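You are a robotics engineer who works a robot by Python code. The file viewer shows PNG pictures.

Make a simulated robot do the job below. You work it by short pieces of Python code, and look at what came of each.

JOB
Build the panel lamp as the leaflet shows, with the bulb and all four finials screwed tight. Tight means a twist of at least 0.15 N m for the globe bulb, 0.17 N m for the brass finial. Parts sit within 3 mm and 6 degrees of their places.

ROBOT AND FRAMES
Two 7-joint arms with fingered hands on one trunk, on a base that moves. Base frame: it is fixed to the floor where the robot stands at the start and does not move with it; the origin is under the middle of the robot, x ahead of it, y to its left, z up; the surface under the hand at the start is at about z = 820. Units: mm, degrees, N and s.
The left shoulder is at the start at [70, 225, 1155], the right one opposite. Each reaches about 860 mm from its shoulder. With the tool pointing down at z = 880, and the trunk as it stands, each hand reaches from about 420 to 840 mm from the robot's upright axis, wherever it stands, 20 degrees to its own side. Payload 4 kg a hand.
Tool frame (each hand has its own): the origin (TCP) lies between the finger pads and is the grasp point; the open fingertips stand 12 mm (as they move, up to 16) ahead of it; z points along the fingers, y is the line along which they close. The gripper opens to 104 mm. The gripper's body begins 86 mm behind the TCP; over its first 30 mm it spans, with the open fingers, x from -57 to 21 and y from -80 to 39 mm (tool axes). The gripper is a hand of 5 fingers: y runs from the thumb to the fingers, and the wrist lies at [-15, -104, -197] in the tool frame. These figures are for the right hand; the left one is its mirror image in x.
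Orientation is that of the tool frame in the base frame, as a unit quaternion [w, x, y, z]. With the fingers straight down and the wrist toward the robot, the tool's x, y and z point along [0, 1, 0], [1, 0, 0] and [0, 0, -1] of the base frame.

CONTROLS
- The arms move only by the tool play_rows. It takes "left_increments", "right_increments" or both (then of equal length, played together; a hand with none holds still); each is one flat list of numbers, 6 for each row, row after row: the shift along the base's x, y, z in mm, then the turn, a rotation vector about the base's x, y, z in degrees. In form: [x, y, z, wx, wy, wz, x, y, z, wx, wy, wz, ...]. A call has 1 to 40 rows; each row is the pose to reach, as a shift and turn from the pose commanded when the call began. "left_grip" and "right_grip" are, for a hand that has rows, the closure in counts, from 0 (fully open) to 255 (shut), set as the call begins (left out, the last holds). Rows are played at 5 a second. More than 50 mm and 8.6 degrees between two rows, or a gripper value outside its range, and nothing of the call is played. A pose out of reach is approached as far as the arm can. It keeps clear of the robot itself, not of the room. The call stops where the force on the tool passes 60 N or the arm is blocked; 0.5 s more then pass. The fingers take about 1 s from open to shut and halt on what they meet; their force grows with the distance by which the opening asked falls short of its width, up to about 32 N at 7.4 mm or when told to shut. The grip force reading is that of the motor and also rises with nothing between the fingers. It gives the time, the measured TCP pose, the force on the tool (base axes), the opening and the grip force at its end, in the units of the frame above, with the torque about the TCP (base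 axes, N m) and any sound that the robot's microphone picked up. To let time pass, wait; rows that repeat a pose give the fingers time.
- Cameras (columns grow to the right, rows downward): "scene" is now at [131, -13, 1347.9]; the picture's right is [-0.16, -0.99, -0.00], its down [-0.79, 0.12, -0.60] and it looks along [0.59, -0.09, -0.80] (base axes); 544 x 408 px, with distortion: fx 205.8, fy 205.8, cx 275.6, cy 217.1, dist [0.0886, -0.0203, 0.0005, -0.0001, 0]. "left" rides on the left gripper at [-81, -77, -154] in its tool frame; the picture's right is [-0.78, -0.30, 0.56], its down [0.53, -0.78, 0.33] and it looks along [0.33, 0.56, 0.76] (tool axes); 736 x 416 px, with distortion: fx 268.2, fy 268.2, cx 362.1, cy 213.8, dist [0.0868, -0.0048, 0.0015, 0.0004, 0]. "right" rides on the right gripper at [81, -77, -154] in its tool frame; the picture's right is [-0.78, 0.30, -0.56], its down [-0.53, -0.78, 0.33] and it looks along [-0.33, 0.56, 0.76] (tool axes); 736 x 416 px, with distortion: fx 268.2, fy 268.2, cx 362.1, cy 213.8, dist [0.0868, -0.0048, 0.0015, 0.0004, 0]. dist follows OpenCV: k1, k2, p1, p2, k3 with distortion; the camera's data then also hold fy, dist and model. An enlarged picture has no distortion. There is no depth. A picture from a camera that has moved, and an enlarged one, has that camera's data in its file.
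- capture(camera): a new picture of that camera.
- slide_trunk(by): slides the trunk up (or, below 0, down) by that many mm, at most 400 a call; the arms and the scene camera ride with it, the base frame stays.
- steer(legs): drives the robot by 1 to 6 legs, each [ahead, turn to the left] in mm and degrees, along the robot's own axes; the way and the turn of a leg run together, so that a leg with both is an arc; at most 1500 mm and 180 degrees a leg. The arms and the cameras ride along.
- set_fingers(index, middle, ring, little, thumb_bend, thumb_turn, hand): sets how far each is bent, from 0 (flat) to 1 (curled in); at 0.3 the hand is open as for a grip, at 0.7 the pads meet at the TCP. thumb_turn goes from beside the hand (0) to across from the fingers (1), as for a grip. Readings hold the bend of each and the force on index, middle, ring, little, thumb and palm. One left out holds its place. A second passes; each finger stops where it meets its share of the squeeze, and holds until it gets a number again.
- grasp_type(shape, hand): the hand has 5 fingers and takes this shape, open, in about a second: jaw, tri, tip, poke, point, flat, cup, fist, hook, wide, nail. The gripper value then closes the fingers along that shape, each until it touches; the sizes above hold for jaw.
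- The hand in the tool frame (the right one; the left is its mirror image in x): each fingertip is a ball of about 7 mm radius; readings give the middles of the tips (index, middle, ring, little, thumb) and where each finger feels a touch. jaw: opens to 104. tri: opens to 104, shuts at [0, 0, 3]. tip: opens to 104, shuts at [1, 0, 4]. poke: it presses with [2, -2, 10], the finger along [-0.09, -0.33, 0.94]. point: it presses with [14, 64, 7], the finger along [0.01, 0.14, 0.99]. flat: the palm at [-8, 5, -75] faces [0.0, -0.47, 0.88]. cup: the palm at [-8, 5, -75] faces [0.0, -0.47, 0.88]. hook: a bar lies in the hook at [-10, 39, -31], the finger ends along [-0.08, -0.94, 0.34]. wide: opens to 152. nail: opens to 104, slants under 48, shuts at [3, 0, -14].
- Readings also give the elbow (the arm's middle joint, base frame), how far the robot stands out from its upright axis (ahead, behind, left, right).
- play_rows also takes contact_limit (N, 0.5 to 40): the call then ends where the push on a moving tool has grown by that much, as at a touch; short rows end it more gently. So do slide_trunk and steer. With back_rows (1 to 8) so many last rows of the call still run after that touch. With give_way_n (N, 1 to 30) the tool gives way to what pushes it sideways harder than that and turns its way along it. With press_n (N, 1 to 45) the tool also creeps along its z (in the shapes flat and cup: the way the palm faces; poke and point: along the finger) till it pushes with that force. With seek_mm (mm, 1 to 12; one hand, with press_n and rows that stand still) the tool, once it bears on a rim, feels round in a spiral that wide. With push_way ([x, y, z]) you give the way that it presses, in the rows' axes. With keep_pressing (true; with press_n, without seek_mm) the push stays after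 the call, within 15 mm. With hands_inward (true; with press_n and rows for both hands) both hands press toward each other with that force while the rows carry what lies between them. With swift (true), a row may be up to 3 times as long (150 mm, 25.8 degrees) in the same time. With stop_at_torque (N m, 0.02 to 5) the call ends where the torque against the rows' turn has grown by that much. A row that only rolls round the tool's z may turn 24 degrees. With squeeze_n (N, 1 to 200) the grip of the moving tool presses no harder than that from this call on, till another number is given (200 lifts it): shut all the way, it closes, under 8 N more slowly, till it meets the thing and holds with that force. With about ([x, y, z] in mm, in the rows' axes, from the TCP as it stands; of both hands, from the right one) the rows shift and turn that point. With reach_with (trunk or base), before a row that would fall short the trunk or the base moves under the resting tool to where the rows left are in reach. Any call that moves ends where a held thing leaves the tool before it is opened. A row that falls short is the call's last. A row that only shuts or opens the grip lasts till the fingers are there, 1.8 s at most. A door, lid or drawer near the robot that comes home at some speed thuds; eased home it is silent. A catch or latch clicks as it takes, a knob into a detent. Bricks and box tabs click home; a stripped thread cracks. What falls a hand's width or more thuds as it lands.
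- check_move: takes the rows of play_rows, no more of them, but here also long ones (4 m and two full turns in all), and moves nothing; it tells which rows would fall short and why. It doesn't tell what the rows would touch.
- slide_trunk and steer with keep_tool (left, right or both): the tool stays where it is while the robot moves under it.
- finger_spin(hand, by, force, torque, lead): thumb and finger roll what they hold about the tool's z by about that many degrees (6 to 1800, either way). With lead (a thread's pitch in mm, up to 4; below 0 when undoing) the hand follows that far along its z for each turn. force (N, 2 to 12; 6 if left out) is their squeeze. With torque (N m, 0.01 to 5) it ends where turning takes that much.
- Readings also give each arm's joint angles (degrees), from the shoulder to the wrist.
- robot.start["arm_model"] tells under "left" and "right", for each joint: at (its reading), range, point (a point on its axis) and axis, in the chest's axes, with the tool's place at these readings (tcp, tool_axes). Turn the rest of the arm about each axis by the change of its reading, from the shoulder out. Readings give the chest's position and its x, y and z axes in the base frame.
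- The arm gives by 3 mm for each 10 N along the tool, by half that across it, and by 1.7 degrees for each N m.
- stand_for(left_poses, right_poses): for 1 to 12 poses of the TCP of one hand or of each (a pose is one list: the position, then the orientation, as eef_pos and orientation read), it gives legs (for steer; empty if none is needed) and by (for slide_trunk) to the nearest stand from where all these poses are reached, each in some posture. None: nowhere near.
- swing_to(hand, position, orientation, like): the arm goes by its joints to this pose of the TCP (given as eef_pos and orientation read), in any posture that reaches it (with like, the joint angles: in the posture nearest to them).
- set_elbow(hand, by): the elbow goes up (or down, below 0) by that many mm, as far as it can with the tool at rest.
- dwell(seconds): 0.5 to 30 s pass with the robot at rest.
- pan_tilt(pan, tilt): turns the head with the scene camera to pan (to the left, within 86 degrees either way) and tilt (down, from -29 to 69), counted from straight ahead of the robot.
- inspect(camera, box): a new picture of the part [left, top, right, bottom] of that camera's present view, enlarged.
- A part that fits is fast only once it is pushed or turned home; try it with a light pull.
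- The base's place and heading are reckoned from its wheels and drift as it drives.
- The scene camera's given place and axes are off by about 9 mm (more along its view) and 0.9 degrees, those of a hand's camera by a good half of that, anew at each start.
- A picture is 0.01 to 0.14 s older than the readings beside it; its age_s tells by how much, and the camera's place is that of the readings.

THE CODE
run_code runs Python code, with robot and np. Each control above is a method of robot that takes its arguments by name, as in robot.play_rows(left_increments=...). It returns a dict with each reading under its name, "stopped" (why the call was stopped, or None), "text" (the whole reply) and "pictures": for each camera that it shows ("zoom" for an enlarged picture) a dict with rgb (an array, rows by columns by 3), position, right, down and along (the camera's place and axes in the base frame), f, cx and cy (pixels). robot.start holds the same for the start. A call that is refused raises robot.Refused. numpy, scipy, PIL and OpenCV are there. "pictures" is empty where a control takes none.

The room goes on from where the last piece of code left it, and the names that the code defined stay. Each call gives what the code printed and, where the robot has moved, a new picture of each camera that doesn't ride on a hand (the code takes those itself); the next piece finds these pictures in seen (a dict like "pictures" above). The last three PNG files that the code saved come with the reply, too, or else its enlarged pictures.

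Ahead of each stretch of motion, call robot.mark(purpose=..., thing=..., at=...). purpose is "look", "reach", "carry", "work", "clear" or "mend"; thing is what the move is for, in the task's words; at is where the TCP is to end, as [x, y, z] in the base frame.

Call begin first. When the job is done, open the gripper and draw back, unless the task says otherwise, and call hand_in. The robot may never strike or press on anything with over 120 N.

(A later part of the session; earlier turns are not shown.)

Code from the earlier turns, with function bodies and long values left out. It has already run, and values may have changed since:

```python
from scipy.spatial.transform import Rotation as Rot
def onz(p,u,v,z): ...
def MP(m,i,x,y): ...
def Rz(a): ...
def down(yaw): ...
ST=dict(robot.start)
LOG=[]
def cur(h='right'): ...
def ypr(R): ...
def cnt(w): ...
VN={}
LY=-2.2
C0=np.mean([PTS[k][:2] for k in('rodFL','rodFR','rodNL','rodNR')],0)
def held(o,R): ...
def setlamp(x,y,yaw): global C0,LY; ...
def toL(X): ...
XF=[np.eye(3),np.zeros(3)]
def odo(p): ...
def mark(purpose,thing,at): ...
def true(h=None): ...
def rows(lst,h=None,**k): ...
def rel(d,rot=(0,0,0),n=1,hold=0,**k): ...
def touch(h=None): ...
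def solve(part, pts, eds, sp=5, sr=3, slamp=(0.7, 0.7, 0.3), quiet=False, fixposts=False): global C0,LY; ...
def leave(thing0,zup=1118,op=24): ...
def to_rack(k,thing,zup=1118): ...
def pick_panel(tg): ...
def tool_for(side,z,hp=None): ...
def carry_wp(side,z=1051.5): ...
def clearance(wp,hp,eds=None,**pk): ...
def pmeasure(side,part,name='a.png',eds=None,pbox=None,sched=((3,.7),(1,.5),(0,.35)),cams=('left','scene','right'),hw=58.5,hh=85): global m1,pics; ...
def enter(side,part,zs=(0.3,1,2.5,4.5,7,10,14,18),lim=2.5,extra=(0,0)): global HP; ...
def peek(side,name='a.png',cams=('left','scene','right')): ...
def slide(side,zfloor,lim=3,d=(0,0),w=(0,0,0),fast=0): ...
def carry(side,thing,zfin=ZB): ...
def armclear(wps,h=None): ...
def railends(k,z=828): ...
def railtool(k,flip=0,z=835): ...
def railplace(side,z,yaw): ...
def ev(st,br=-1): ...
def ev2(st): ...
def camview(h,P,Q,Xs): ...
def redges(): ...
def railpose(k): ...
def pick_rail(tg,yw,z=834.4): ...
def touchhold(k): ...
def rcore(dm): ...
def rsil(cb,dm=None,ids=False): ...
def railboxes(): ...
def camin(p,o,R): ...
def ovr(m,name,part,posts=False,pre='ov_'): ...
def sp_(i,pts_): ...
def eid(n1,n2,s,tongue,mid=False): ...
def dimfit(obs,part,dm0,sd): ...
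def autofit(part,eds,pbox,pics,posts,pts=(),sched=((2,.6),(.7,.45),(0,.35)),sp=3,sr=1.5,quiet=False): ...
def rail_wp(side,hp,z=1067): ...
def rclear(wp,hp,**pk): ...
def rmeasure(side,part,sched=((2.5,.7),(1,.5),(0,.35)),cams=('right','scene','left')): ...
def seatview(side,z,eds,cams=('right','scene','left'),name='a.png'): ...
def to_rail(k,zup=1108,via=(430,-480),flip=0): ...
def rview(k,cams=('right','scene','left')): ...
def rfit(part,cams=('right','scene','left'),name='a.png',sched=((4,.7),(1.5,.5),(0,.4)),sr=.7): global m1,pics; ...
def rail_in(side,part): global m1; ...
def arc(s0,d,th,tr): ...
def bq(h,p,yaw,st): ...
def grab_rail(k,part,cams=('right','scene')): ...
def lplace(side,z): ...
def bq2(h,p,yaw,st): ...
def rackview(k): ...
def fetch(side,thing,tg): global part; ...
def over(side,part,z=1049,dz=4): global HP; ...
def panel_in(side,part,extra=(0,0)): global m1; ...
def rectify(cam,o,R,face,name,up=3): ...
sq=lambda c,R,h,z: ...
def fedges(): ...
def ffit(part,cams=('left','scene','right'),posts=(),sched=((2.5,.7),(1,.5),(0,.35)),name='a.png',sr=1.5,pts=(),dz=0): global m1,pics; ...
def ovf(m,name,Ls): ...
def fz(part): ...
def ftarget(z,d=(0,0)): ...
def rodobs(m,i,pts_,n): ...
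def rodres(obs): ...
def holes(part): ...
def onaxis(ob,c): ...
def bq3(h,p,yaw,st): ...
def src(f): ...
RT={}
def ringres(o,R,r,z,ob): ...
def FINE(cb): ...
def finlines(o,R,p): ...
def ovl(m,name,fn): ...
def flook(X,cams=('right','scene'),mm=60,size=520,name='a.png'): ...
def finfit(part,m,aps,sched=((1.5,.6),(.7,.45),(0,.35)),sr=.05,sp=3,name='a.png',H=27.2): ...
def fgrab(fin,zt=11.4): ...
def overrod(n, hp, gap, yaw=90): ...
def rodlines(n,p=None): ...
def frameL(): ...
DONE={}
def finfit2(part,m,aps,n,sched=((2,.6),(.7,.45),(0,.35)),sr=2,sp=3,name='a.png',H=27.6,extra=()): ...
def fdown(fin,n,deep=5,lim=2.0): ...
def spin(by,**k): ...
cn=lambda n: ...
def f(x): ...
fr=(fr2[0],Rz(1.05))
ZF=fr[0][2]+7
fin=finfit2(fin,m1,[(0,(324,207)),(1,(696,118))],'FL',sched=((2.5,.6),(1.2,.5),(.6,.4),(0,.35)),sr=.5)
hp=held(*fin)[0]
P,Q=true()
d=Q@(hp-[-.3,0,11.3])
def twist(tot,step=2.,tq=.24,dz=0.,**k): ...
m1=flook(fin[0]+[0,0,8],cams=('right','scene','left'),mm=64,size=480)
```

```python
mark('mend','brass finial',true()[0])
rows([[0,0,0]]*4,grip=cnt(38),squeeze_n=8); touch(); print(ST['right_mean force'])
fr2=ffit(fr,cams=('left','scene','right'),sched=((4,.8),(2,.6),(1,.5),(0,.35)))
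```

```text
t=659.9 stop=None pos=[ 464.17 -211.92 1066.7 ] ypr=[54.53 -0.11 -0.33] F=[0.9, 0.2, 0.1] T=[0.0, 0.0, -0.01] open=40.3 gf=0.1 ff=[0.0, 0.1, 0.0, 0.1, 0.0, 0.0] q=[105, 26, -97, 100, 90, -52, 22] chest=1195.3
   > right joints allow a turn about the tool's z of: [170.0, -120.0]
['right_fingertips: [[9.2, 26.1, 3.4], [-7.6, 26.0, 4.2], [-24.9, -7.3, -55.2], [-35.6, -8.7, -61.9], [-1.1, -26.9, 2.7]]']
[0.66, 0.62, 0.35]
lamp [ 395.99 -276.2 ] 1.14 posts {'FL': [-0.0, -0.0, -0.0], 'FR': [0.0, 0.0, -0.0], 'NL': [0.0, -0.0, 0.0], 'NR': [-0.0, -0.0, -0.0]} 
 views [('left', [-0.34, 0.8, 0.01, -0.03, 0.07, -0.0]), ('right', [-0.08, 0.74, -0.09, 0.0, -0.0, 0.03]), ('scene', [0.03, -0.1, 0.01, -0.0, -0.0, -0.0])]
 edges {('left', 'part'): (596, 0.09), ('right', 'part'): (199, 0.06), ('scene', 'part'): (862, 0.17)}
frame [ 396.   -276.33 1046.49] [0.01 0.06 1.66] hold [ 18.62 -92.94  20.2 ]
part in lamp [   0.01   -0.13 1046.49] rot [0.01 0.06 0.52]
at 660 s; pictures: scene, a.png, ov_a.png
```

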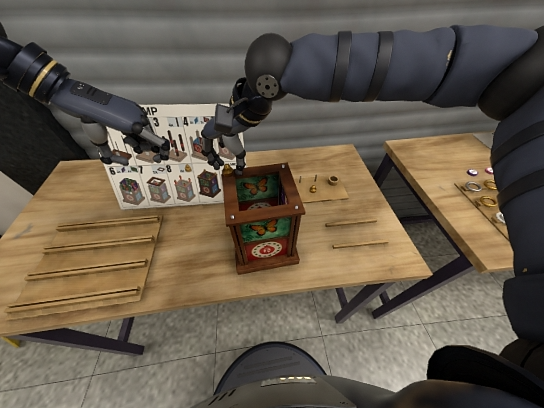

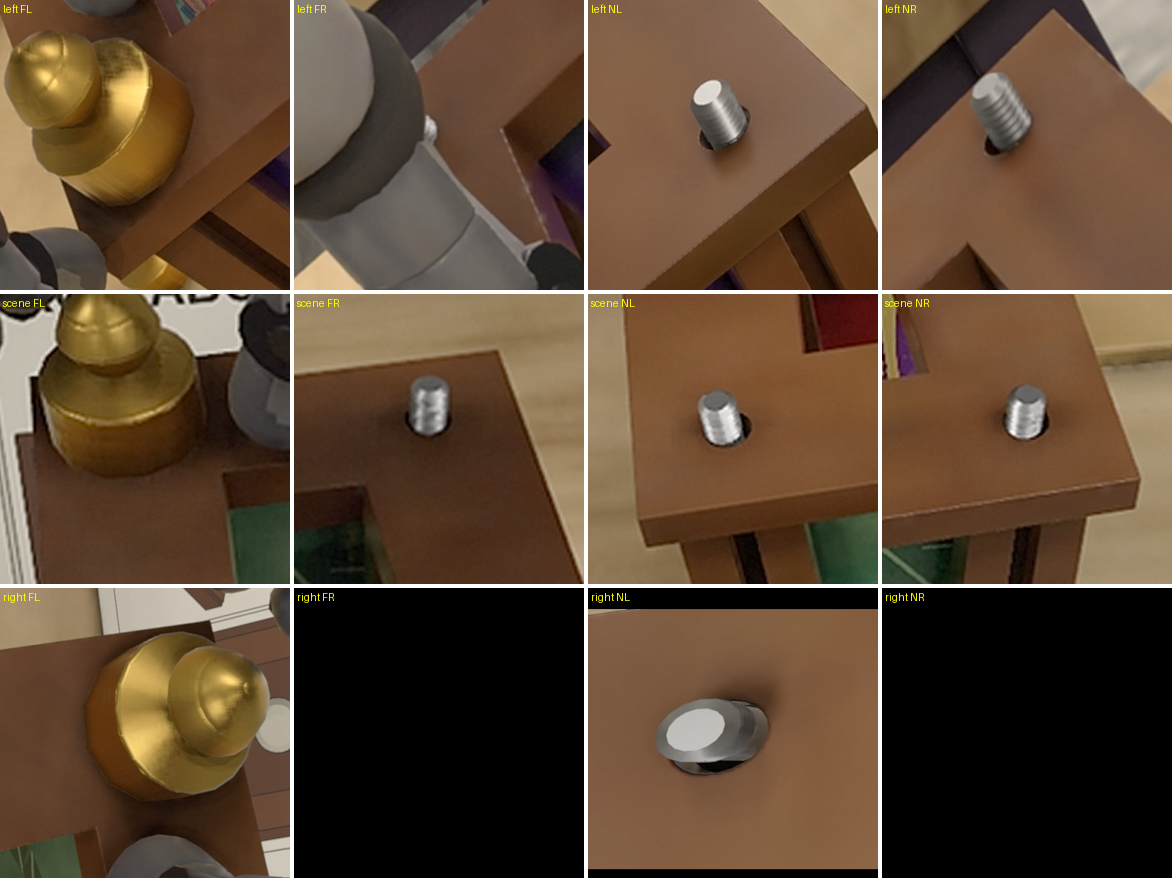

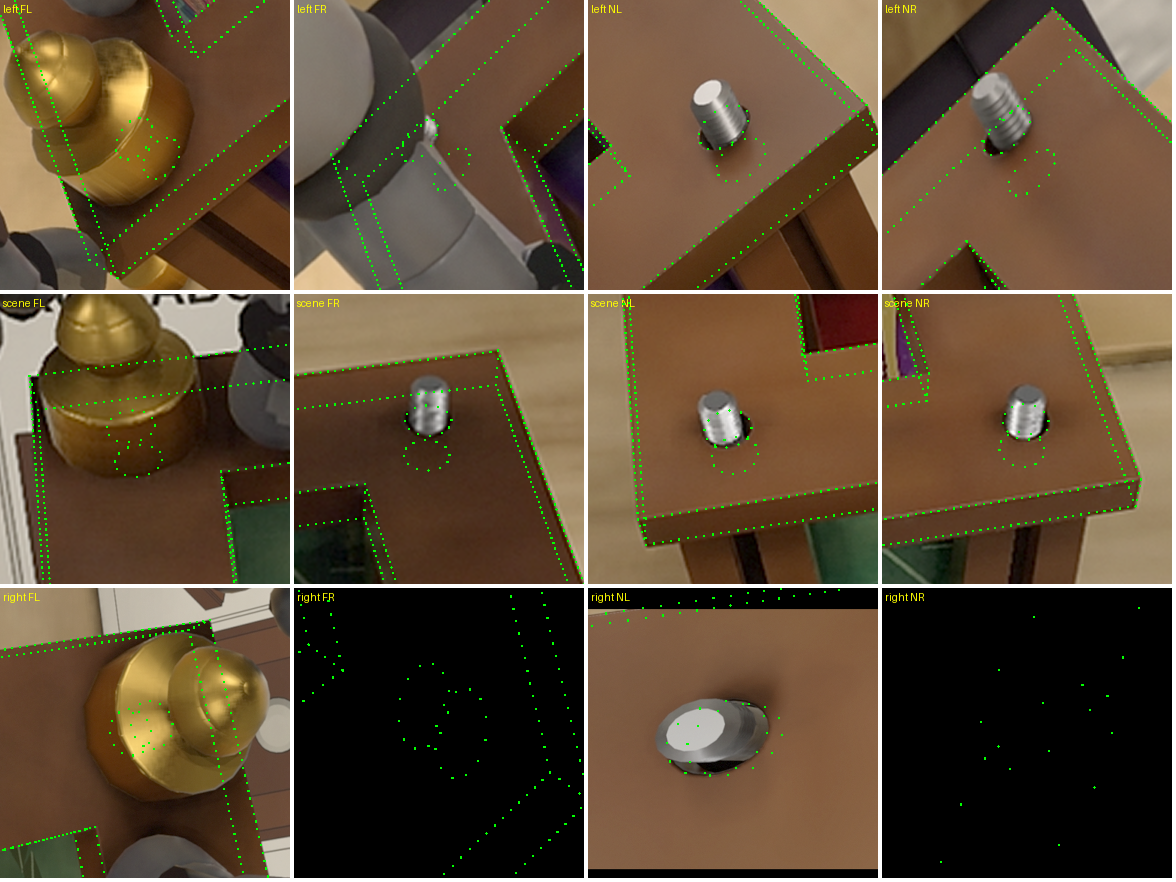

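```python
print(robot.check_move(right_increments=[0,0,0,0,0,0])['text'])
P,Q=cur('right'); print(P,ypr(Q), [odo(P+Q@np.array(t)) for t in ST['right_fingertips']])
P,Q=true(); print(P,ypr(Q), [odo(P+Q@np.array(t)) for t in ST['right_fingertips']])
for l in LOG[-8:]: print(l['t'],l['right_eef_pos'],l['chest position'],l['robot x, y, heading'],l['right_joint angles'])
for l in LOG:
    for h in('left','right'):
        if l.get(h+'_grasp_force',0)>3 and h+'_touch' in l and l['t']<520:
            ft=np.array(l[h+'_fingertips']); tc=l[h+'_touch']
            if tc[4] is not None and tc[0] is not None: print(l['t'],h,l[h+'_shape'],l[h+'_finger forces'],'th',np.linalg.norm(ft[4]-tc[4]).round(1),'ix',np.linalg.norm(ft[0]-tc[0]).round(1),'gap',(ft[0,1]-ft[4,1]-14).round(1))
```

```text
04.2, 101.5, 81.0, -84.8, 100.8]
650.6 [ 458.09 -209.74 1070.6 ] [ -58.78 -238.59 1193.  ] [-59.7, -229.8, 0.1] [97.9, 24.4, -88.1, 88.9, 111.3, -61.0, -23.7]
651.5 [ 458.48 -210.65 1065.1 ] [ -58.98 -238.69 1193.1 ] [-59.7, -229.8, 0.1] [97.3, 24.4, -88.2, 88.8, 110.8, -60.6, -24.0]
653.6 [ 459.68 -210.76 1064.1 ] [ -58.79 -238.99 1193.  ] [-59.7, -229.8, 0.1] [97.1, 24.6, -88.2, 89.0, 110.7, -60.3, -24.0]
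657.1 [ 464.67 -211.32 1065.7 ] [ -56.28 -238.42 1195.5 ] [-59.6, -229.8, 0.1] [105.3, 26.4, -97.1, 100.3, 90.2, -52.2, 22.1]
659.9 [ 464.17 -211.92 1066.7 ] [ -59.87 -237.68 1195.3 ] [-59.7, -229.8, 0.1] [105.4, 26.0, -97.2, 100.0, 90.0, -52.5, 22.4]
8.4 right tip [4.1, 0.0, 0.0, 0.1, 4.0, 0.0] th 6.1 ix 5.3 gap 41.2
10.3 right tip [8.1, 0.0, 0.1, 0.0, 8.2, 0.0] th 5.6 ix 5.1 gap 41.1
12.6 right tip [8.6, 0.1, 0.0, 0.0, 8.6, 0.1] th 5.7 ix 4.4 gap 40.3
14.9 right tip [8.5, 0.0, 0.0, 0.0, 8.7, 0.0] th 5.5 ix 4.2 gap 40.0
17.1 right tip [8.9, 0.1, 0.2, 0.0, 8.9, 0.0] th 5.8 ix 4.7 gap 40.0
18.9 right tip [8.6, 0.0, 0.1, 0.0, 8.9, 0.0] th 4.5 ix 5.8 gap 40.0
94.9 right tip [17.6, 0.1, 0.0, 0.0, 14.8, 0.1] th 3.8 ix 1.8 gap 7.7
99.0 right tip [23.1, 0.1, 0.0, 0.0, 32.7, 0.0] th 1.9 ix 1.4 gap 3.3
100.2 right tip [23.1, 0.0, 0.1, 0.0, 32.7, 0.0] th 1.5 ix 0.7 gap 3.3
100.9 right tip [23.1, 0.1, 0.0, 0.1, 32.7, 0.0] th 1.9 ix 1.7 gap 3.3
102.9 right tip [23.1, 0.0, 0.0, 0.0, 32.9, 0.0] th 1.9 ix 1.3 gap 3.3
105.2 right tip [16.2, 0.0, 0.0, 0.1, 26.5, 0.0] th 1.4 ix 1.7 gap 3.8
107.4 right tip [15.6, 0.0, 0.1, 0.0, 26.6, 0.0] th 3.1 ix 1.1 gap 3.8
116.3 right tip [4.0, 0.0, 0.0, 0.1, 4.6, 0.1] th 6.0 ix 4.7 gap 12.1
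121.3 right tip [2.1, 0.1, 0.1, 0.1, 3.0, 0.0] th 7.2 ix 5.7 gap 14.9
122.0 right tip [2.2, 0.0, 0.0, 0.0, 3.1, 0.0] th 6.6 ix 6.7 gap 14.9
126.4 right tip [2.6, 0.0, 0.1, 0.1, 3.5, 0.0] th 5.8 ix 5.1 gap 12.9
128.5 right tip [4.8, 0.1, 0.1, 0.0, 6.2, 0.1] th 6.2 ix 4.3 gap 12.3
137.3 right tip [6.0, 0.0, 0.0, 0.0, 9.3, 0.0] th 3.5 ix 4.1 gap 11.2
141.6 right tip [13.2, 0.0, 0.0, 0.0, 8.5, 0.0] th 4.0 ix 4.0 gap 8.9
142.2 right tip [13.2, 0.1, 0.0, 0.0, 8.5, 0.0] th 4.8 ix 2.8 gap 8.9
143.3 right tip [13.2, 0.0, 0.0, 0.0, 8.4, 0.0] th 5.1 ix 3.1 gap 8.9
145.2 right tip [13.2, 0.1, 0.0, 0.0, 8.4, 0.0] th 4.7 ix 3.3 gap 8.9
147.5 right tip [13.9, 0.0, 0.0, 0.1, 8.6, 0.1] th 5.9 ix 3.1 gap 8.9
149.4 right tip [14.4, 0.0, 0.0, 0.0, 8.9, 0.0] th 5.5 ix 1.4 gap 7.9
158.1 right tip [15.2, 0.1, 0.1, 0.0, 7.7, 0.0] th 6.2 ix 1.4 gap 8.4
162.1 right tip [18.8, 0.1, 0.0, 0.0, 10.2, 0.0] th 4.7 ix 1.6 gap 7.4
162.9 right tip [18.0, 0.0, 0.0, 0.0, 9.5, 0.0] th 4.6 ix 1.6 gap 7.2
163.6 right tip [18.1, 0.0, 0.1, 0.0, 9.5, 0.1] th 4.6 ix 1.6 gap 7.2
165.7 right tip [18.2, 0.0, 0.0, 0.0, 9.5, 0.0] th 5.3 ix 1.6 gap 7.2
168.0 right tip [19.5, 0.1, 0.0, 0.0, 9.5, 0.0] th 5.5 ix 1.6 gap 7.2
169.9 right tip [19.7, 0.0, 0.0, 0.0, 10.0, 0.0] th 5.4 ix 1.5 gap 7.2
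191.3 left tri [3.2, 3.1, 0.0, 0.0, 6.2, 0.1] th 5.8 ix 5.5 gap -0.3
195.4 left tri [3.1, 2.9, 0.1, 0.0, 6.0, 0.1] th 5.6 ix 4.9 gap -0.3
196.3 left tri [3.2, 2.9, 0.0, 0.1, 6.1, 0.0] th 5.2 ix 5.4 gap -0.3
198.1 left tri [3.2, 3.2, 0.0, 0.1, 6.6, 0.0] th 5.0 ix 5.2 gap -0.3
206.6 left tri [3.2, 3.3, 0.0, 0.0, 7.0, 0.0] th 5.9 ix 5.4 gap 0.4
215.9 left tri [2.1, 3.8, 0.0, 0.0, 5.8, 0.1] th 6.1 ix 6.6 gap 0.9
220.1 left tri [2.7, 3.3, 0.0, 0.0, 5.9, 0.0] th 4.4 ix 5.1 gap 0.1
221.3 left tri [2.8, 3.2, 0.1, 0.0, 5.9, 0.0] th 4.9 ix 5.4 gap 0.1
223.4 left tri [2.6, 3.3, 0.0, 0.0, 5.9, 0.0] th 4.8 ix 5.1 gap 0.1
231.9 left tri [2.1, 4.2, 0.1, 0.0, 6.4, 0.0] th 5.1 ix 4.8 gap 0.1
241.9 left tri [1.9, 4.3, 0.0, 0.0, 5.9, 0.0] th 5.2 ix 7.3 gap 0.3
247.0 left tri [3.1, 3.2, 0.1, 0.1, 6.2, 0.0] th 6.7 ix 5.5 gap 0.5
248.1 left tri [3.2, 3.2, 0.0, 0.1, 6.2, 0.0] th 6.4 ix 5.9 gap 0.5
250.2 left tri [3.1, 2.8, 0.0, 0.1, 5.8, 0.1] th 6.3 ix 5.2 gap 0.3
258.6 left tri [2.9, 3.0, 0.0, 0.0, 6.0, 0.0] th 6.2 ix 4.5 gap 0.0
269.0 left tri [3.7, 3.4, 0.0, 0.0, 6.8, 0.0] th 5.7 ix 4.6 gap -0.2
273.7 left tri [3.3, 3.3, 0.0, 0.1, 6.5, 0.1] th 5.8 ix 4.8 gap -0.2
274.6 left tri [3.3, 3.2, 0.1, 0.1, 6.6, 0.0] th 6.2 ix 5.1 gap -0.2
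276.7 left tri [3.3, 3.3, 0.1, 0.0, 6.6, 0.0] th 5.7 ix 5.4 gap -0.2
285.2 left tri [3.2, 3.8, 0.1, 0.0, 7.0, 0.0] th 4.8 ix 4.7 gap -1.6
297.6 right tri [4.9, 3.1, 0.0, 0.0, 7.6, 0.0] th 5.4 ix 6.1 gap 6.2
301.1 right tri [4.9, 2.7, 0.0, 0.0, 7.6, 0.0] th 6.3 ix 6.5 gap 7.2
301.9 right tri [4.8, 2.7, 0.0, 0.0, 7.6, 0.0] th 6.6 ix 6.5 gap 7.2
304.2 right tri [5.2, 3.0, 0.0, 0.0, 8.1, 0.0] th 6.0 ix 6.1 gap 7.2
308.8 right tri [5.2, 3.1, 0.0, 0.0, 8.3, 0.0] th 5.8 ix 6.7 gap 7.2
318.7 right tri [3.4, 3.5, 0.1, 0.0, 6.8, 0.0] th 4.2 ix 5.2 gap 6.5
322.3 right tri [3.5, 3.4, 0.1, 0.0, 6.7, 0.1] th 4.4 ix 4.5 gap 6.5
323.2 right tri [3.3, 3.3, 0.1, 0.1, 6.7, 0.0] th 4.2 ix 5.3 gap 6.5
325.4 right tri [3.3, 3.5, 0.0, 0.0, 6.9, 0.0] th 4.8 ix 5.0 gap 5.6
330.1 right tri [3.9, 3.3, 0.1, 0.0, 7.0, 0.1] th 5.7 ix 5.1 gap 6.9
343.8 right tri [3.5, 3.9, 0.1, 0.0, 7.2, 0.0] th 4.9 ix 5.5 gap 6.3
348.1 right tri [3.5, 3.5, 0.0, 0.0, 7.1, 0.0] th 5.6 ix 5.5 gap 6.3
349.0 right tri [3.5, 3.6, 0.1, 0.0, 7.0, 0.1] th 5.3 ix 5.8 gap 6.3
351.2 right tri [3.5, 3.6, 0.0, 0.1, 7.1, 0.1] th 4.9 ix 5.8 gap 6.3
355.8 right tri [3.5, 3.7, 0.0, 0.0, 7.5, 0.0] th 5.2 ix 4.9 gap 6.3
366.9 right tri [3.4, 3.7, 0.0, 0.0, 7.3, 0.1] th 6.6 ix 5.2 gap 6.4
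370.1 right tri [3.5, 3.6, 0.1, 0.1, 7.1, 0.0] th 5.1 ix 6.1 gap 6.4
371.4 right tri [3.6, 3.6, 0.0, 0.0, 7.1, 0.1] th 5.5 ix 5.4 gap 6.4
373.5 right tri [3.7, 3.3, 0.0, 0.1, 7.0, 0.0] th 5.1 ix 5.6 gap 6.7
375.6 right tri [3.6, 3.6, 0.0, 0.1, 7.2, 0.1] th 6.0 ix 5.2 gap 7.3
376.4 right tri [3.7, 3.6, 0.0, 0.0, 7.2, 0.1] th 6.2 ix 5.0 gap 7.3
378.6 right tri [3.6, 3.4, 0.0, 0.0, 7.2, 0.1] th 6.0 ix 4.9 gap 7.3
383.2 right tri [3.8, 3.8, 0.0, 0.0, 7.6, 0.0] th 6.1 ix 3.8 gap 6.4
394.5 left tri [6.0, 1.2, 0.0, 0.0, 7.0, 0.0] th 7.1 ix 5.2 gap 0.8
399.2 left tri [2.6, 3.0, 0.0, 0.0, 5.7, 0.1] th 5.5 ix 4.2 gap 0.1
400.6 left tri [2.5, 2.8, 0.1, 0.0, 5.5, 0.0] th 5.5 ix 4.7 gap 0.2
401.3 left tri [2.5, 2.8, 0.0, 0.1, 5.3, 0.0] th 5.8 ix 4.2 gap 0.2
403.2 left tri [2.6, 2.7, 0.0, 0.0, 5.4, 0.1] th 5.9 ix 5.5 gap 0.2
407.1 left tri [3.2, 2.9, 0.1, 0.1, 6.2, 0.1] th 5.1 ix 5.1 gap -1.3
415.9 left tri [2.2, 3.2, 0.0, 0.0, 5.3, 0.1] th 5.8 ix 5.3 gap -0.6
420.0 left tri [2.6, 3.4, 0.0, 0.0, 5.8, 0.0] th 6.6 ix 5.1 gap -0.1
421.0 left tri [2.6, 3.1, 0.1, 0.0, 5.8, 0.1] th 7.1 ix 4.6 gap -0.1
423.0 left tri [2.5, 3.3, 0.0, 0.0, 5.8, 0.0] th 6.3 ix 5.9 gap -0.1
427.5 left tri [2.5, 3.6, 0.0, 0.1, 6.2, 0.1] th 6.5 ix 5.0 gap 0.5
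436.8 left tri [4.9, 2.2, 0.0, 0.0, 7.1, 0.0] th 4.8 ix 5.3 gap -1.2
441.1 left tri [4.5, 3.0, 0.0, 0.1, 7.3, 0.1] th 4.8 ix 4.8 gap -2.5
442.5 left tri [4.4, 3.0, 0.1, 0.0, 7.3, 0.0] th 4.5 ix 5.4 gap -2.5
443.4 left tri [4.0, 3.1, 0.0, 0.0, 7.2, 0.1] th 4.6 ix 4.1 gap -2.5
445.5 left tri [4.0, 3.3, 0.1, 0.0, 7.2, 0.0] th 5.2 ix 5.3 gap -2.5
449.7 left tri [4.1, 3.9, 0.0, 0.0, 7.9, 0.0] th 4.7 ix 5.1 gap -2.5
459.7 left tri [4.0, 2.2, 0.0, 0.0, 6.0, 0.0] th 5.3 ix 4.7 gap -0.9
464.3 left tri [3.3, 2.6, 0.0, 0.1, 5.9, 0.0] th 6.4 ix 4.9 gap -0.9
465.3 left tri [3.3, 2.6, 0.1, 0.0, 6.0, 0.0] th 6.4 ix 4.6 gap -0.9
467.3 left tri [3.2, 2.5, 0.1, 0.0, 5.9, 0.0] th 6.1 ix 4.4 gap -0.9
471.8 left tri [3.3, 2.9, 0.0, 0.0, 6.3, 0.1] th 6.4 ix 5.0 gap -0.9
481.5 left tri [4.1, 3.9, 0.0, 0.0, 8.8, 0.0] th 5.7 ix 5.2 gap 25.6
491.2 left nail [9.2, 0.0, 0.0, 0.0, 8.7, 0.0] th 6.2 ix 5.8 gap 23.9
492.3 left nail [6.6, 0.0, 0.0, 0.1, 6.6, 0.0] th 7.3 ix 4.4 gap 24.6
495.3 left nail [6.7, 0.0, 0.0, 0.0, 6.8, 0.1] th 7.4 ix 4.4 gap 25.5
500.8 left nail [6.7, 0.0, 0.1, 0.0, 6.7, 0.1] th 7.8 ix 4.0 gap 25.5
501.7 left nail [6.7, 0.0, 0.0, 0.0, 6.7, 0.0] th 7.9 ix 5.7 gap 25.5
503.2 left nail [6.7, 0.0, 0.1, 0.0, 6.7, 0.0] th 7.9 ix 4.8 gap 25.5
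505.3 left nail [7.0, 0.0, 0.0, 0.1, 7.3, 0.0] th 7.9 ix 4.5 gap 25.5
518.9 right tip [7.5, 0.0, 0.0, 0.0, 6.1, 0.0] th 5.4 ix 5.2 gap 20.1
at 660 s; pictures: scene
```

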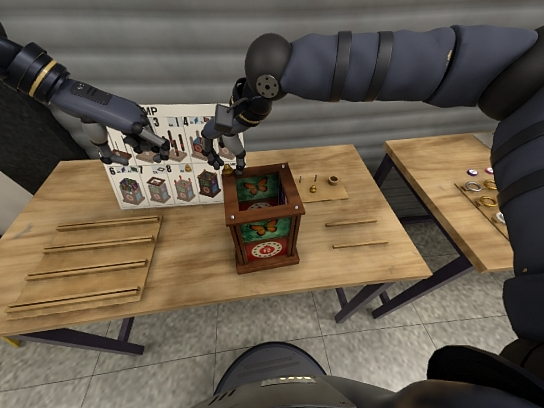

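```python
print(robot.check_move(right_increments=[0,0,0,0,0,0])['text'])
P,Q=cur('right'); print(P,ypr(Q), [odo(P+Q@np.array(t)) for t in ST['right_fingertips']])
P,Q=true(); print(P,ypr(Q), [odo(P+Q@np.array(t)) for t in ST['right_fingertips']])
for l in LOG[-12:]: print(l['t'],l['right_eef_pos'],l['chest position'],l['right_contact_force'],l['right_wrist_torque'])
T=np.array([l['left_wrist_torque'] for l in LOG[-14:]]); print(T.mean(0),T.std(0))
T=np.array([l['right_wrist_torque'] for l in LOG if 190<l['t']<290]); print(T.mean(0),T.std(0),len(T))
```

```text
every row is in reach
right fingertips at the last pose, as now bent (base frame): [[469.0, -173.0, 1061.0], [483.0, -183.0, 1061.0], [478.0, -220.0, 1120.0], [487.0, -227.0, 1127.0], [446.0, -222.0, 1062.0]]
[ 464.17 -211.92 1066.7 ] [54.53 -0.11 -0.33] [[472.6, -173.7, 1063.3], [486.3, -183.4, 1062.6], [481.2, -220.5, 1122.0], [489.1, -227.8, 1128.8], [450.8, -223.1, 1064.0]]
[ 464.8  -211.18 1066.87] [54.7  -0.18 -0.32] [[473.1, -173.0, 1063.4], [486.9, -182.6, 1062.7], [481.9, -219.6, 1122.2], [489.8, -226.9, 1129.0], [451.5, -222.4, 1064.2]]
522.7 [ 462.79 -218.7  1082.9 ] [ -57.08 -238.71 1197.3 ] [0.4, 0.4, -0.3] [-0.01, 0.0, 0.0]
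524.7 [ 464.18 -218.82 1068.4 ] [ -57.49 -239.01 1197.3 ] [-0.6, -0.9, 0.8] [0.05, 0.01, 0.03]
526.0 [ 464.09 -218.72 1068.3 ] [ -57.49 -238.91 1197.2 ] [-0.2, 0.4, 0.7] [0.05, 0.0, 0.0]
546.5 [ 463.29 -218.61 1066.9 ] [ -57.29 -238.81 1197.2 ] [-0.2, 0.0, -0.5] [0.02, 0.01, -0.02]
622.5 [ 470.45 -238.59 1064.1 ] [ -58.89 -238.79 1196.9 ] [-0.4, -0.7, 5.2] [0.03, -0.06, -0.02]
644.1 [ 464.9  -243.23 1112.2 ] [ -58.38 -238.3  1196.9 ] [0.2, -0.4, -0.7] [-0.01, -0.01, 0.01]
647.0 [ 465.2  -242.93 1112.  ] [ -58.38 -238.3  1196.9 ] [-0.4, -0.1, -0.3] [0.01, 0.01, 0.04]
650.6 [ 458.09 -209.74 1070.6 ] [ -58.78 -238.59 1193.  ] [0.2, -0.9, 0.3] [-0.03, 0.01, 0.01]
651.5 [ 458.48 -210.65 1065.1 ] [ -58.98 -238.69 1193.1 ] [0.5, -0.6, 1.8] [-0.07, 0.03, 0.04]
653.6 [ 459.68 -210.76 1064.1 ] [ -58.79 -238.99 1193.  ] [0.0, -1.8, 0.1] [0.15, -0.04, -0.01]
657.1 [ 464.67 -211.32 1065.7 ] [ -56.28 -238.42 1195.5 ] [8.2, -2.3, 2.5] [-0.09, -0.09, -0.05]
659.9 [ 464.17 -211.92 1066.7 ] [ -59.87 -237.68 1195.3 ] [0.9, 0.2, 0.1] [0.0, 0.0, -0.01]
[ 0.01 -0.01  0.  ] [0.02 0.02 0.02]
[-0.  0. -0.] [0.02 0.02 0.02] 30
at 660 s; pictures: scene
```

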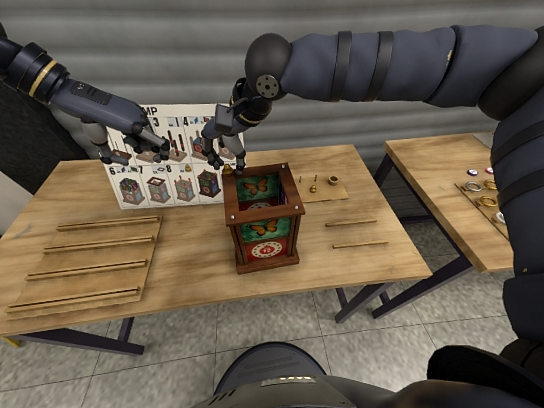

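```python
def newlamp(fr2):
    global fr,ZF
    y0=np.degrees(Rot.from_matrix(fr[1]).as_rotvec())[2]; y1=np.degrees(Rot.from_matrix(fr2[1]).as_rotvec())[2]; M=Rz(y1-y0)[:2,:2]
    mv=lambda X:M@(X[:2]-fr[0][:2])+fr2[0][:2]
    for n in RT: RT[n]=np.r_[mv(RT[n]),RT[n][2]]
    for n in DONE: DONE[n]=np.r_[mv(DONE[n]),DONE[n][2]]
    setlamp(*mv(C0),LY+y1-y0); fr=(np.r_[fr2[0][:2],1046.55],Rz(y1)); ZF=1053.55
newlamp(fr2); print(RT)
fin=(np.r_[RT['FL'][:2]+[.4,0],ZF],np.eye(3))
m1=flook(fin[0]+[0,0,8],cams=('right','scene','left'),mm=50,size=480)
fin=finfit2(fin,m1,[],'FL',sched=((2.5,.6),(1.2,.5),(.6,.4),(0,.35)),sr=.3,sp=1); print(fin[0][2]-ZF)
```

```text
{'FL': array([ 458.97, -209.09, 1061.  ]), 'FR': array([ 462.14, -339.03, 1061.  ]), 'NL': array([ 328.83, -212.23, 1061.  ]), 'NR': array([ 332.09, -342.22, 1061.  ])}
lamp [ 396.14 -275.33] 1.74 posts {'FL': [-0.0, -0.0, -0.0], 'FR': [0.0, 0.0, -0.0], 'NL': [0.0, -0.0, 0.0], 'NR': [-0.0, -0.0, -0.0]} 
 views [('left', [-0.34, 0.77, 0.03, -0.04, 0.03, -0.02]), ('right', [-0.21, 0.75, -0.28, 0.0, 0.0, 0.02]), ('scene', [0.01, -0.09, -0.01, -0.0, -0.0, -0.0])]
 edges {('left', 'part'): (64, 0.11), ('left', 'lamp'): (448, 0.09), ('right', 'part'): (106, 0.09), ('right', 'lamp'): (127, 0.03), ('scene', 'part'): (32, 0.13), ('scene', 'lamp'): (598, 0.15)}
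finial [ 459.01 -209.32 1053.75] from rod tip [ 0.04 -0.23 -7.25] tilt [-0.  -0.1] in tool [ 5.76 -1.78 12.9 ] TCP [ 464.67 -211.16 1066.69]
0.19907423368113086
at 660 s; pictures: a.png, ov_a.png
```

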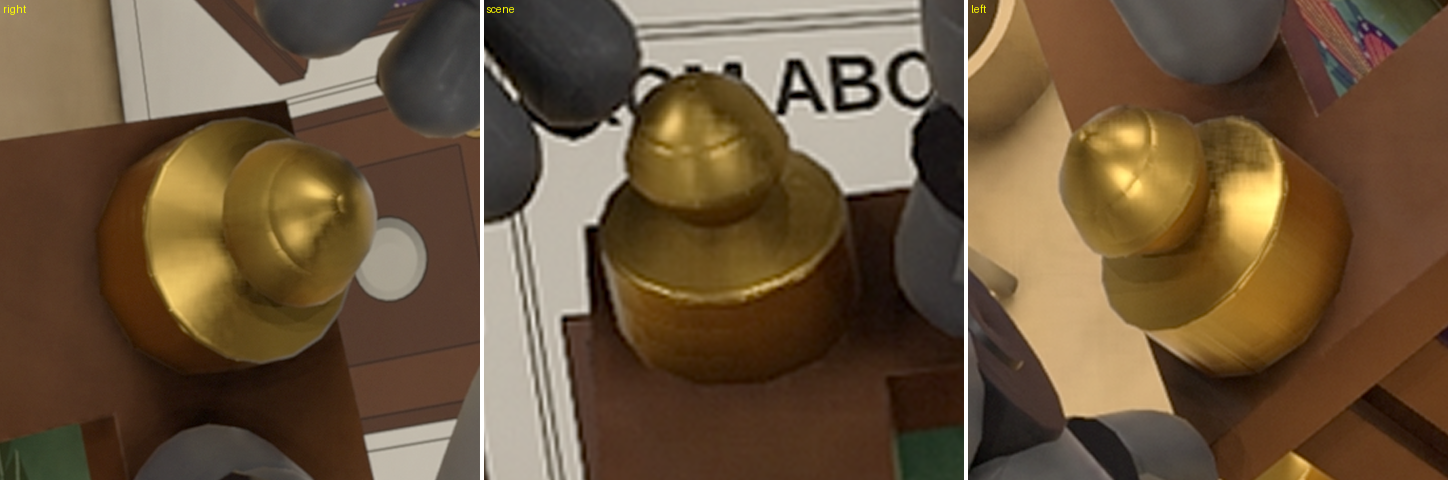

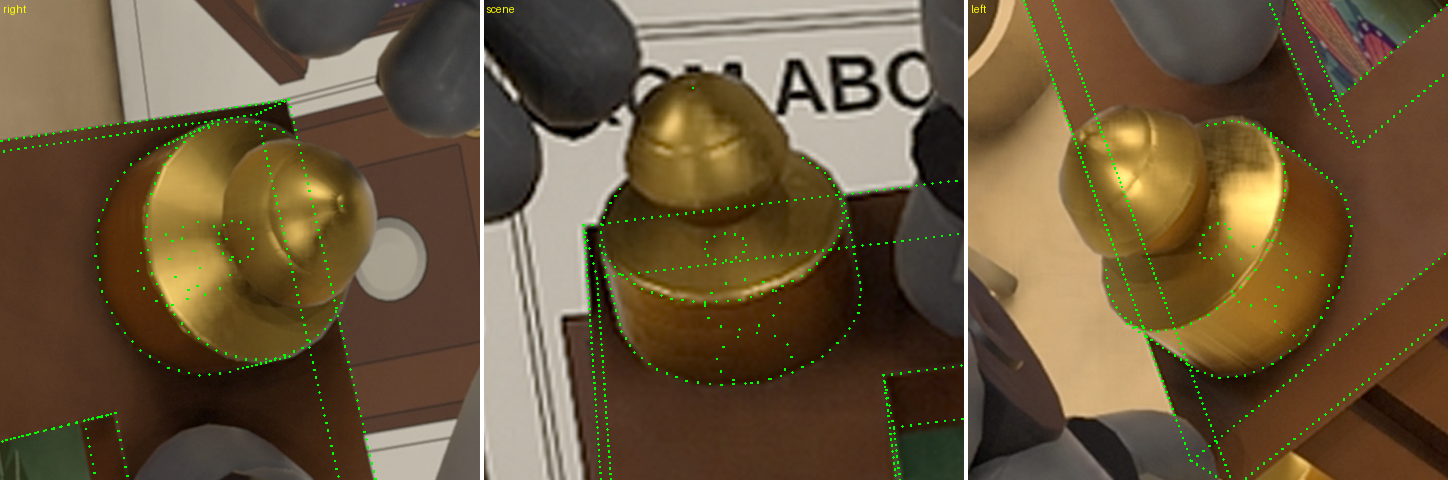

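```python
def phase(m,picks,c):
    a=[]
    for i,q in picks:
        X=onz(*MP(m,i,*q),c[2])-c; a.append((np.degrees(np.arctan2(X[1],X[0]))-LY)%30)
    z=np.exp(1j*np.radians(np.array(a)*12)).mean(); print('vertex angles mod 30',np.round(a,1),'mean',round(np.degrees(np.angle(z))/12%30,1))
phase(m1,[(2,(1352,238)),(2,(1335,300)),(2,(1290,355)),(2,(1232,378)),(0,(120,185)),(0,(99,243)),(0,(105,305)),(0,(135,352)),(0,(190,374))],fin[0])
def cmdpos():
    t=robot.check_move(right_increments=[0,0,0,0,0,0])['text']; X=np.array(eval(t.split('(base frame):')[1].strip().split('\n')[0]))
    P,Q=cur('right'); X=X@XF[0].T+XF[1]; return (X-np.array(ST['right_fingertips'])@Q.T).mean(0)
c=cmdpos(); print(c)
tgt=np.r_[fin[0][:2],ZF+11.5]+down(55)@[.3,-.3,0]
mark('mend','brass finial',tgt)
rel(tgt-c,n=2,hold=2,contact_limit=3); print(true()[0],tgt)
m1=flook(fin[0]+[0,0,8],cams=('right','scene','left'),mm=64,size=480)
fin=finfit2(fin,m1,[],'FL',sched=((2.5,.6),(1.2,.5),(.6,.4),(0,.35)),sr=.3,sp=1)
```

```text
vertex angles mod 30 [ 6.   2.7 28.7 22.6 11.3 13.8 13.4  9.3  9.8] mean 9.3
[ 460.79 -211.18 1064.77]
t=660.9 stop=None pos=[ 457.5  -208.54 1065.  ] ypr=[55.25 -0.18  0.18] F=[0.0, -0.4, 0.2] T=[-0.03, 0.0, 0.0] open=40.3 gf=0.0 ff=[0.0, 0.0, 0.1, 0.0, 0.0, 0.1] q=[105, 26, -97, 101, 90, -53, 23] chest=1195.3
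   > right joints allow a turn about the tool's z of: [170.0, -120.0]
[ 458.56 -208.91 1064.53] [ 458.59 -209.39 1065.05]
lamp [ 396.14 -275.33] 1.74 posts {'FL': [-0.0, -0.0, -0.0], 'FR': [0.0, 0.0, -0.0], 'NL': [0.0, -0.0, 0.0], 'NR': [-0.0, -0.0, -0.0]} 
 views [('left', [-0.32, 0.63, -0.11, -0.05, 0.03, -0.03]), ('right', [-0.49, -0.29, -1.55, -0.01, -0.01, 0.05]), ('scene', [-0.02, -0.14, -0.02, -0.0, -0.0, -0.01])]
 edges {('left', 'part'): (63, 0.12), ('left', 'lamp'): (408, 0.08), ('right', 'part'): (87, 0.14), ('right', 'lamp'): (104, 0.07), ('scene', 'part'): (31, 0.19), ('scene', 'lamp'): (600, 0.15)}
finial [ 458.98 -209.27 1053.73] from rod tip [ 0.01 -0.18 -7.27] tilt [-0.2 -0.3] in tool [0.28 0.19 8.78] TCP [ 459.12 -209.57 1062.51]
at 661 s; pictures: scene, a.png, ov_a.png
```

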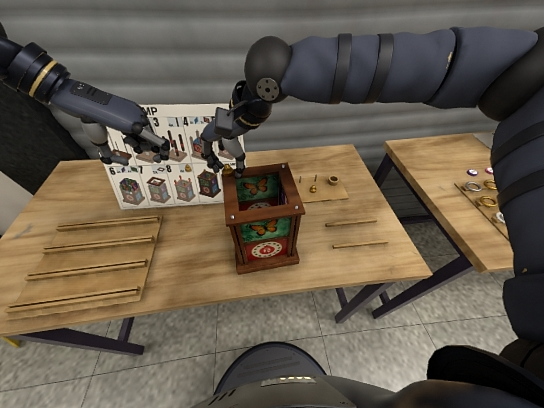

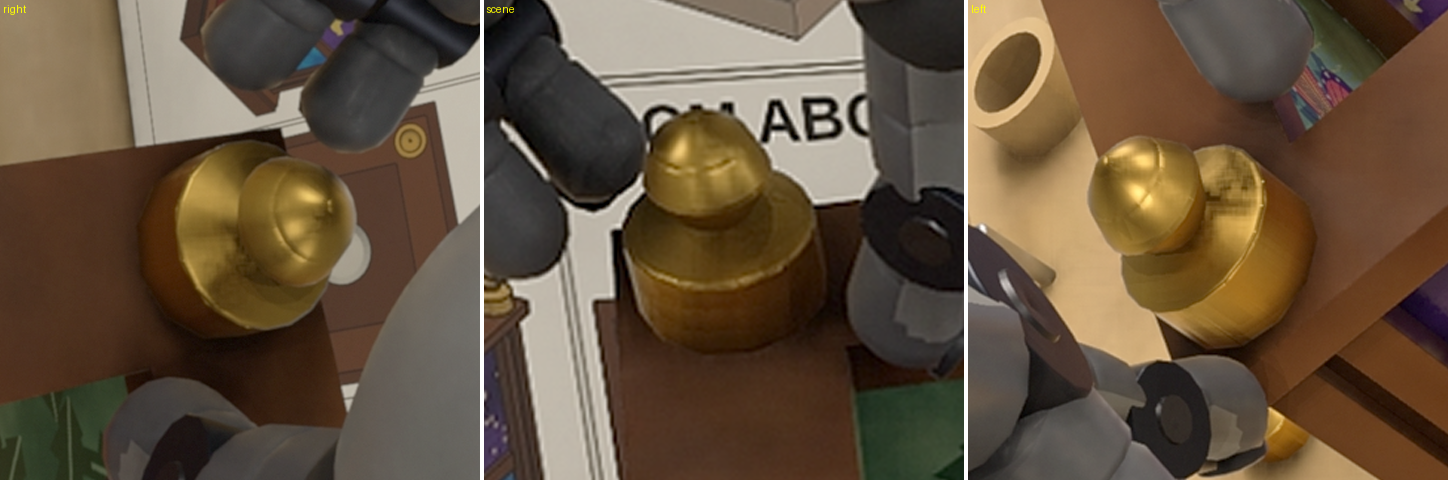

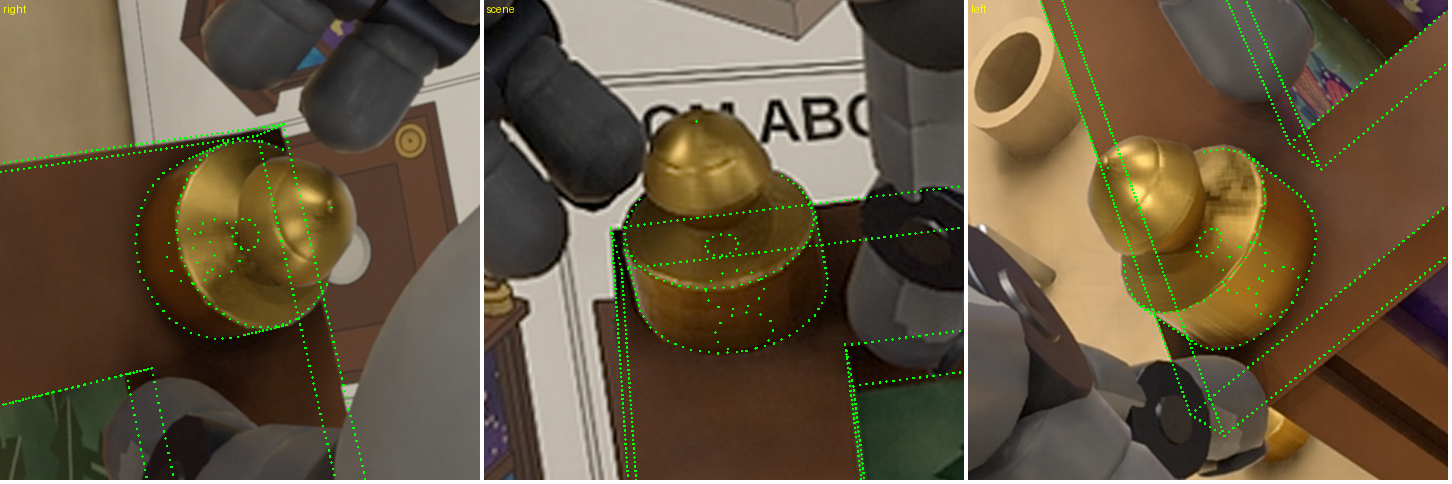

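```python
VN.pop(('right',ST['t']),None)
pts=[('part',np.array([0,0,27.6]),MP(m1,0,330,206)),('part',np.array([0,0,27.6]),MP(m1,1,696,119)),('part',np.array([0,0,27.6]),MP(m1,2,1106,159))]
cnL=lambda u,v:toL(fr[0]+fr[1]@[u,v,6.9])
pts+=[('lamp',cnL(79.9,79.9),MP(m1,0,280,129))]
fin=solve(fin,pts,[],sp=.2,sr=.1,slamp=(.001,.001,.001),fixposts=True)
fin=finfit2(fin,m1,[(0,(330,206)),(1,(696,119)),(2,(1106,159))],'FL',sched=((.5,.4),(.5,.4),(0,.3)),sr=.3,sp=1)
```

```text
lamp [ 396.14 -275.33] 1.74 posts {'FL': [-0.0, -0.0, -0.0], 'FR': [0.0, 0.0, -0.0], 'NL': [0.0, -0.0, 0.0], 'NR': [-0.0, -0.0, -0.0]} 
 views [('left', [0.34, 0.45, -0.37, 0.01, -0.0, 0.01]), ('right', [-0.71, -0.13, -0.18, 0.02, 0.0, 0.01]), ('scene', [0.12, 0.01, 0.15, -0.0, -0.01, 0.0])]
 pts res [0.21 0.13 0.03 0.21]
lamp [ 396.14 -275.33] 1.74 posts {'FL': [-0.0, -0.0, -0.0], 'FR': [0.0, 0.0, -0.0], 'NL': [0.0, -0.0, 0.0], 'NR': [-0.0, -0.0, -0.0]} 
 views [('left', [-0.34, 0.67, -0.11, -0.05, 0.04, -0.02]), ('right', [-1.3, -0.36, -0.19, 0.02, 0.01, 0.04]), ('scene', [-0.03, -0.13, -0.01, -0.0, -0.0, -0.01])]
 pts res [0.29 0.27 0.27]
 edges {('left', 'part'): (65, 0.1), ('left', 'lamp'): (418, 0.08), ('right', 'part'): (63, 0.15), ('right', 'lamp'): (99, 0.04), ('scene', 'part'): (30, 0.14), ('scene', 'lamp'): (592, 0.15)}
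finial [ 458.86 -209.22 1053.73] from rod tip [-0.11 -0.13 -7.27] tilt [-0.9 -0.4] in tool [-0.22  0.68 10.13] TCP [ 458.31 -209.64 1063.87]
at 661 s; pictures: ov_a.png
```

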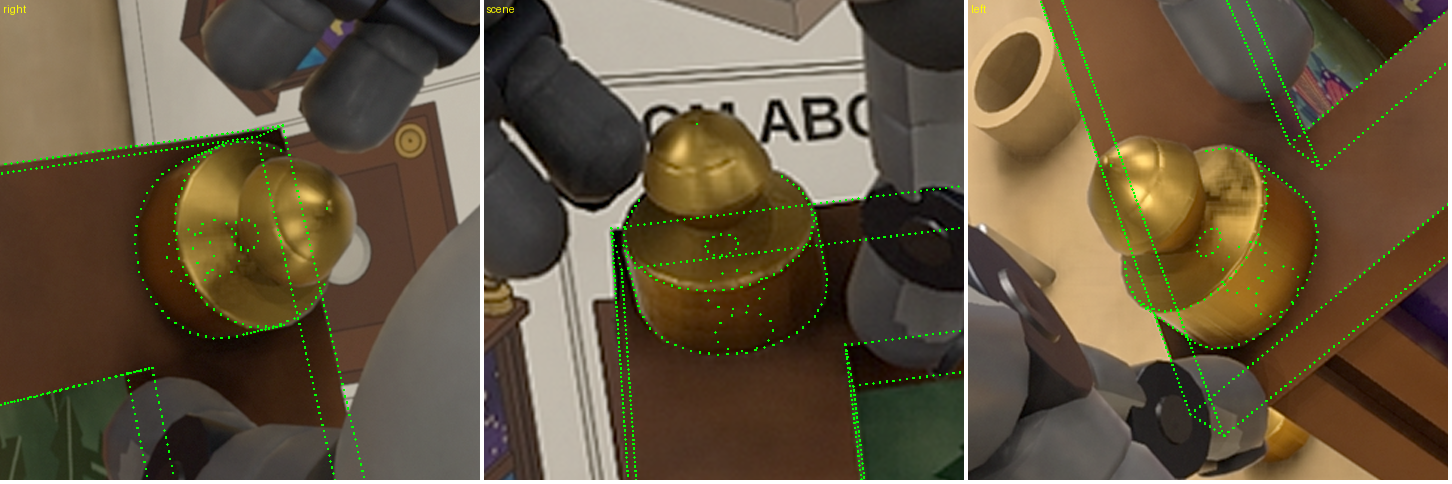

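```python
def show_tw():
    ft=np.array(ST['right_fingertips']); print('   yaw',ypr(cur('right')[1])[0],'pos',cur('right')[0],'Tz',ST['right_wrist_torque'][2],'F',ST['right_contact_force'],'ff',ST['right_finger forces'],'\n   tips',ft[[0,1,4]].tolist(),'touch',LOG[-1].get('right_touch'),'stop',ST['stopped'])
rows([[0,0,.6]]*3,grip=255,squeeze_n=10,quiet=True); show_tw()
mark('work','brass finial',true()[0])
for i in range(2):
    rows([[0,0,0,0,0,-2*j] for j in (1,2,3)],stop_at_torque=.24,quiet=True); show_tw()
    if np.hypot(*ST['right_contact_force'][:2])>5 or ST['stopped']: break
m1=flook(fin[0]+[0,0,8],cams=('right','scene','left'),mm=64,size=480)
```

```text
yaw 55.25006380990211 pos [ 458.61 -208.15 1064.8 ] Tz 0.02 F [0.5, 0.1, -0.4] ff [3.4, 3.7, 0.0, 0.1, 5.8, 0.0] 
   tips [[9.2, 15.1, 3.9], [-9.5, 13.7, 3.9], [-0.1, -17.0, 2.8]] touch [[6.0, 11.3, 3.4], [-6.7, 10.4, 3.0], None, None, [-0.3, -11.0, 2.1]] stop None
   yaw 49.19643479742177 pos [ 457.31 -208.34 1065.6 ] Tz 0.03 F [-1.4, 0.5, 0.4] ff [3.2, 3.3, 0.0, 0.0, 5.8, 0.1] 
   tips [[9.0, 13.5, 4.2], [-8.4, 14.9, 4.8], [-1.0, -16.7, 3.2]] touch [[5.9, 9.7, 1.8], [-6.4, 9.8, 2.9], None, None, [-1.5, -12.0, 3.0]] stop None
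   yaw 43.533951997750535 pos [ 457.2  -208.83 1065.3 ] Tz 0.1 F [-2.6, 0.8, -0.4] ff [5.1, 4.6, 0.0, 0.0, 8.4, 0.0] 
   tips [[9.0, 13.5, 4.2], [-9.2, 15.1, 3.7], [-0.9, -16.3, 1.2]] touch [[6.9, 10.2, 2.3], [-7.5, 11.0, 4.0], None, None, [-1.5, -10.7, 2.0]] stop None
at 665 s; pictures: scene, a.png
```

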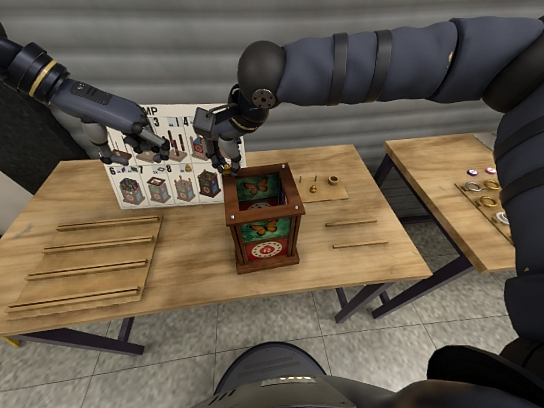

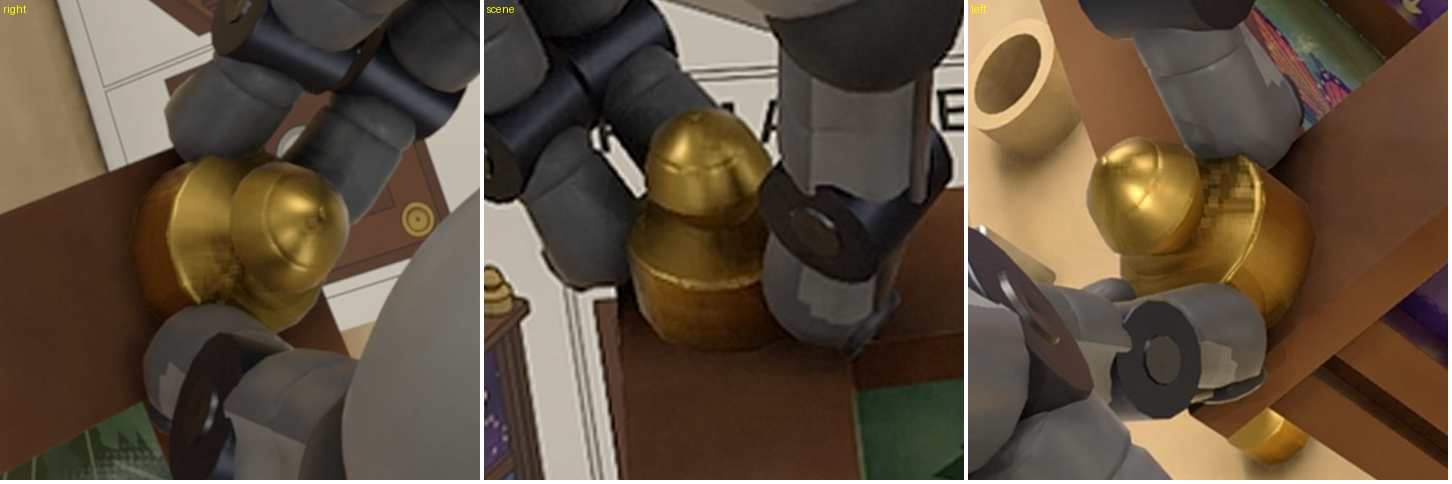

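```python
rows([[0,0,0]]*3,grip=255,squeeze_n=14,quiet=True); show_tw()
for i in range(2):
    t0=ST['right_wrist_torque'][2]
    rows([[.25*j,0,0,0,0,-2.5*j] for j in (1,2,3)],stop_at_torque=max(.06,.25-t0),quiet=True); show_tw()
    if np.hypot(*ST['right_contact_force'][:2])>5 or ST['stopped'] or ST['right_fingertips'][4][0]<-4: break
m1=flook(fin[0]+[0,0,8],cams=('right','scene','left'),mm=64,size=480)
```

```text
yaw 43.53395199775054 pos [ 458.28 -210.75 1064.7 ] Tz 0.05 F [-1.4, 1.1, 0.1] ff [7.2, 6.6, 0.0, 0.1, 11.9, 0.0] 
   tips [[9.5, 14.0, 3.0], [-9.2, 15.1, 3.7], [-0.9, -16.3, 1.2]] touch [[6.5, 11.3, 1.8], [-6.1, 11.5, 3.8], None, None, [-0.7, -10.7, 2.3]] stop None
   yaw 35.84029364039957 pos [ 459.39 -209.56 1063.4 ] Tz 0.05 F [-0.1, -0.8, -1.2] ff [3.7, 7.0, 0.1, 0.1, 10.9, 0.0] 
   tips [[7.5, 10.9, 2.9], [-8.0, 13.0, 3.1], [-0.4, -14.1, 1.7]] touch [[7.2, 10.0, 1.8], [-4.0, 11.4, 10.1], None, None, [0.4, -11.7, 1.0]] stop None
   yaw 28.14826323943329 pos [ 459.79 -209.96 1063.8 ] Tz -0.01 F [-0.7, -1.1, -0.3] ff [3.9, 6.0, 0.1, 0.0, 8.8, 0.0] 
   tips [[8.7, 10.8, 2.7], [-8.3, 12.1, 3.2], [-0.4, -14.1, 1.7]] touch [[6.6, 9.4, 2.7], [-5.9, 8.2, 10.0], None, None, [-0.3, -11.8, 0.2]] stop None
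at 668 s; pictures: scene, a.png
```

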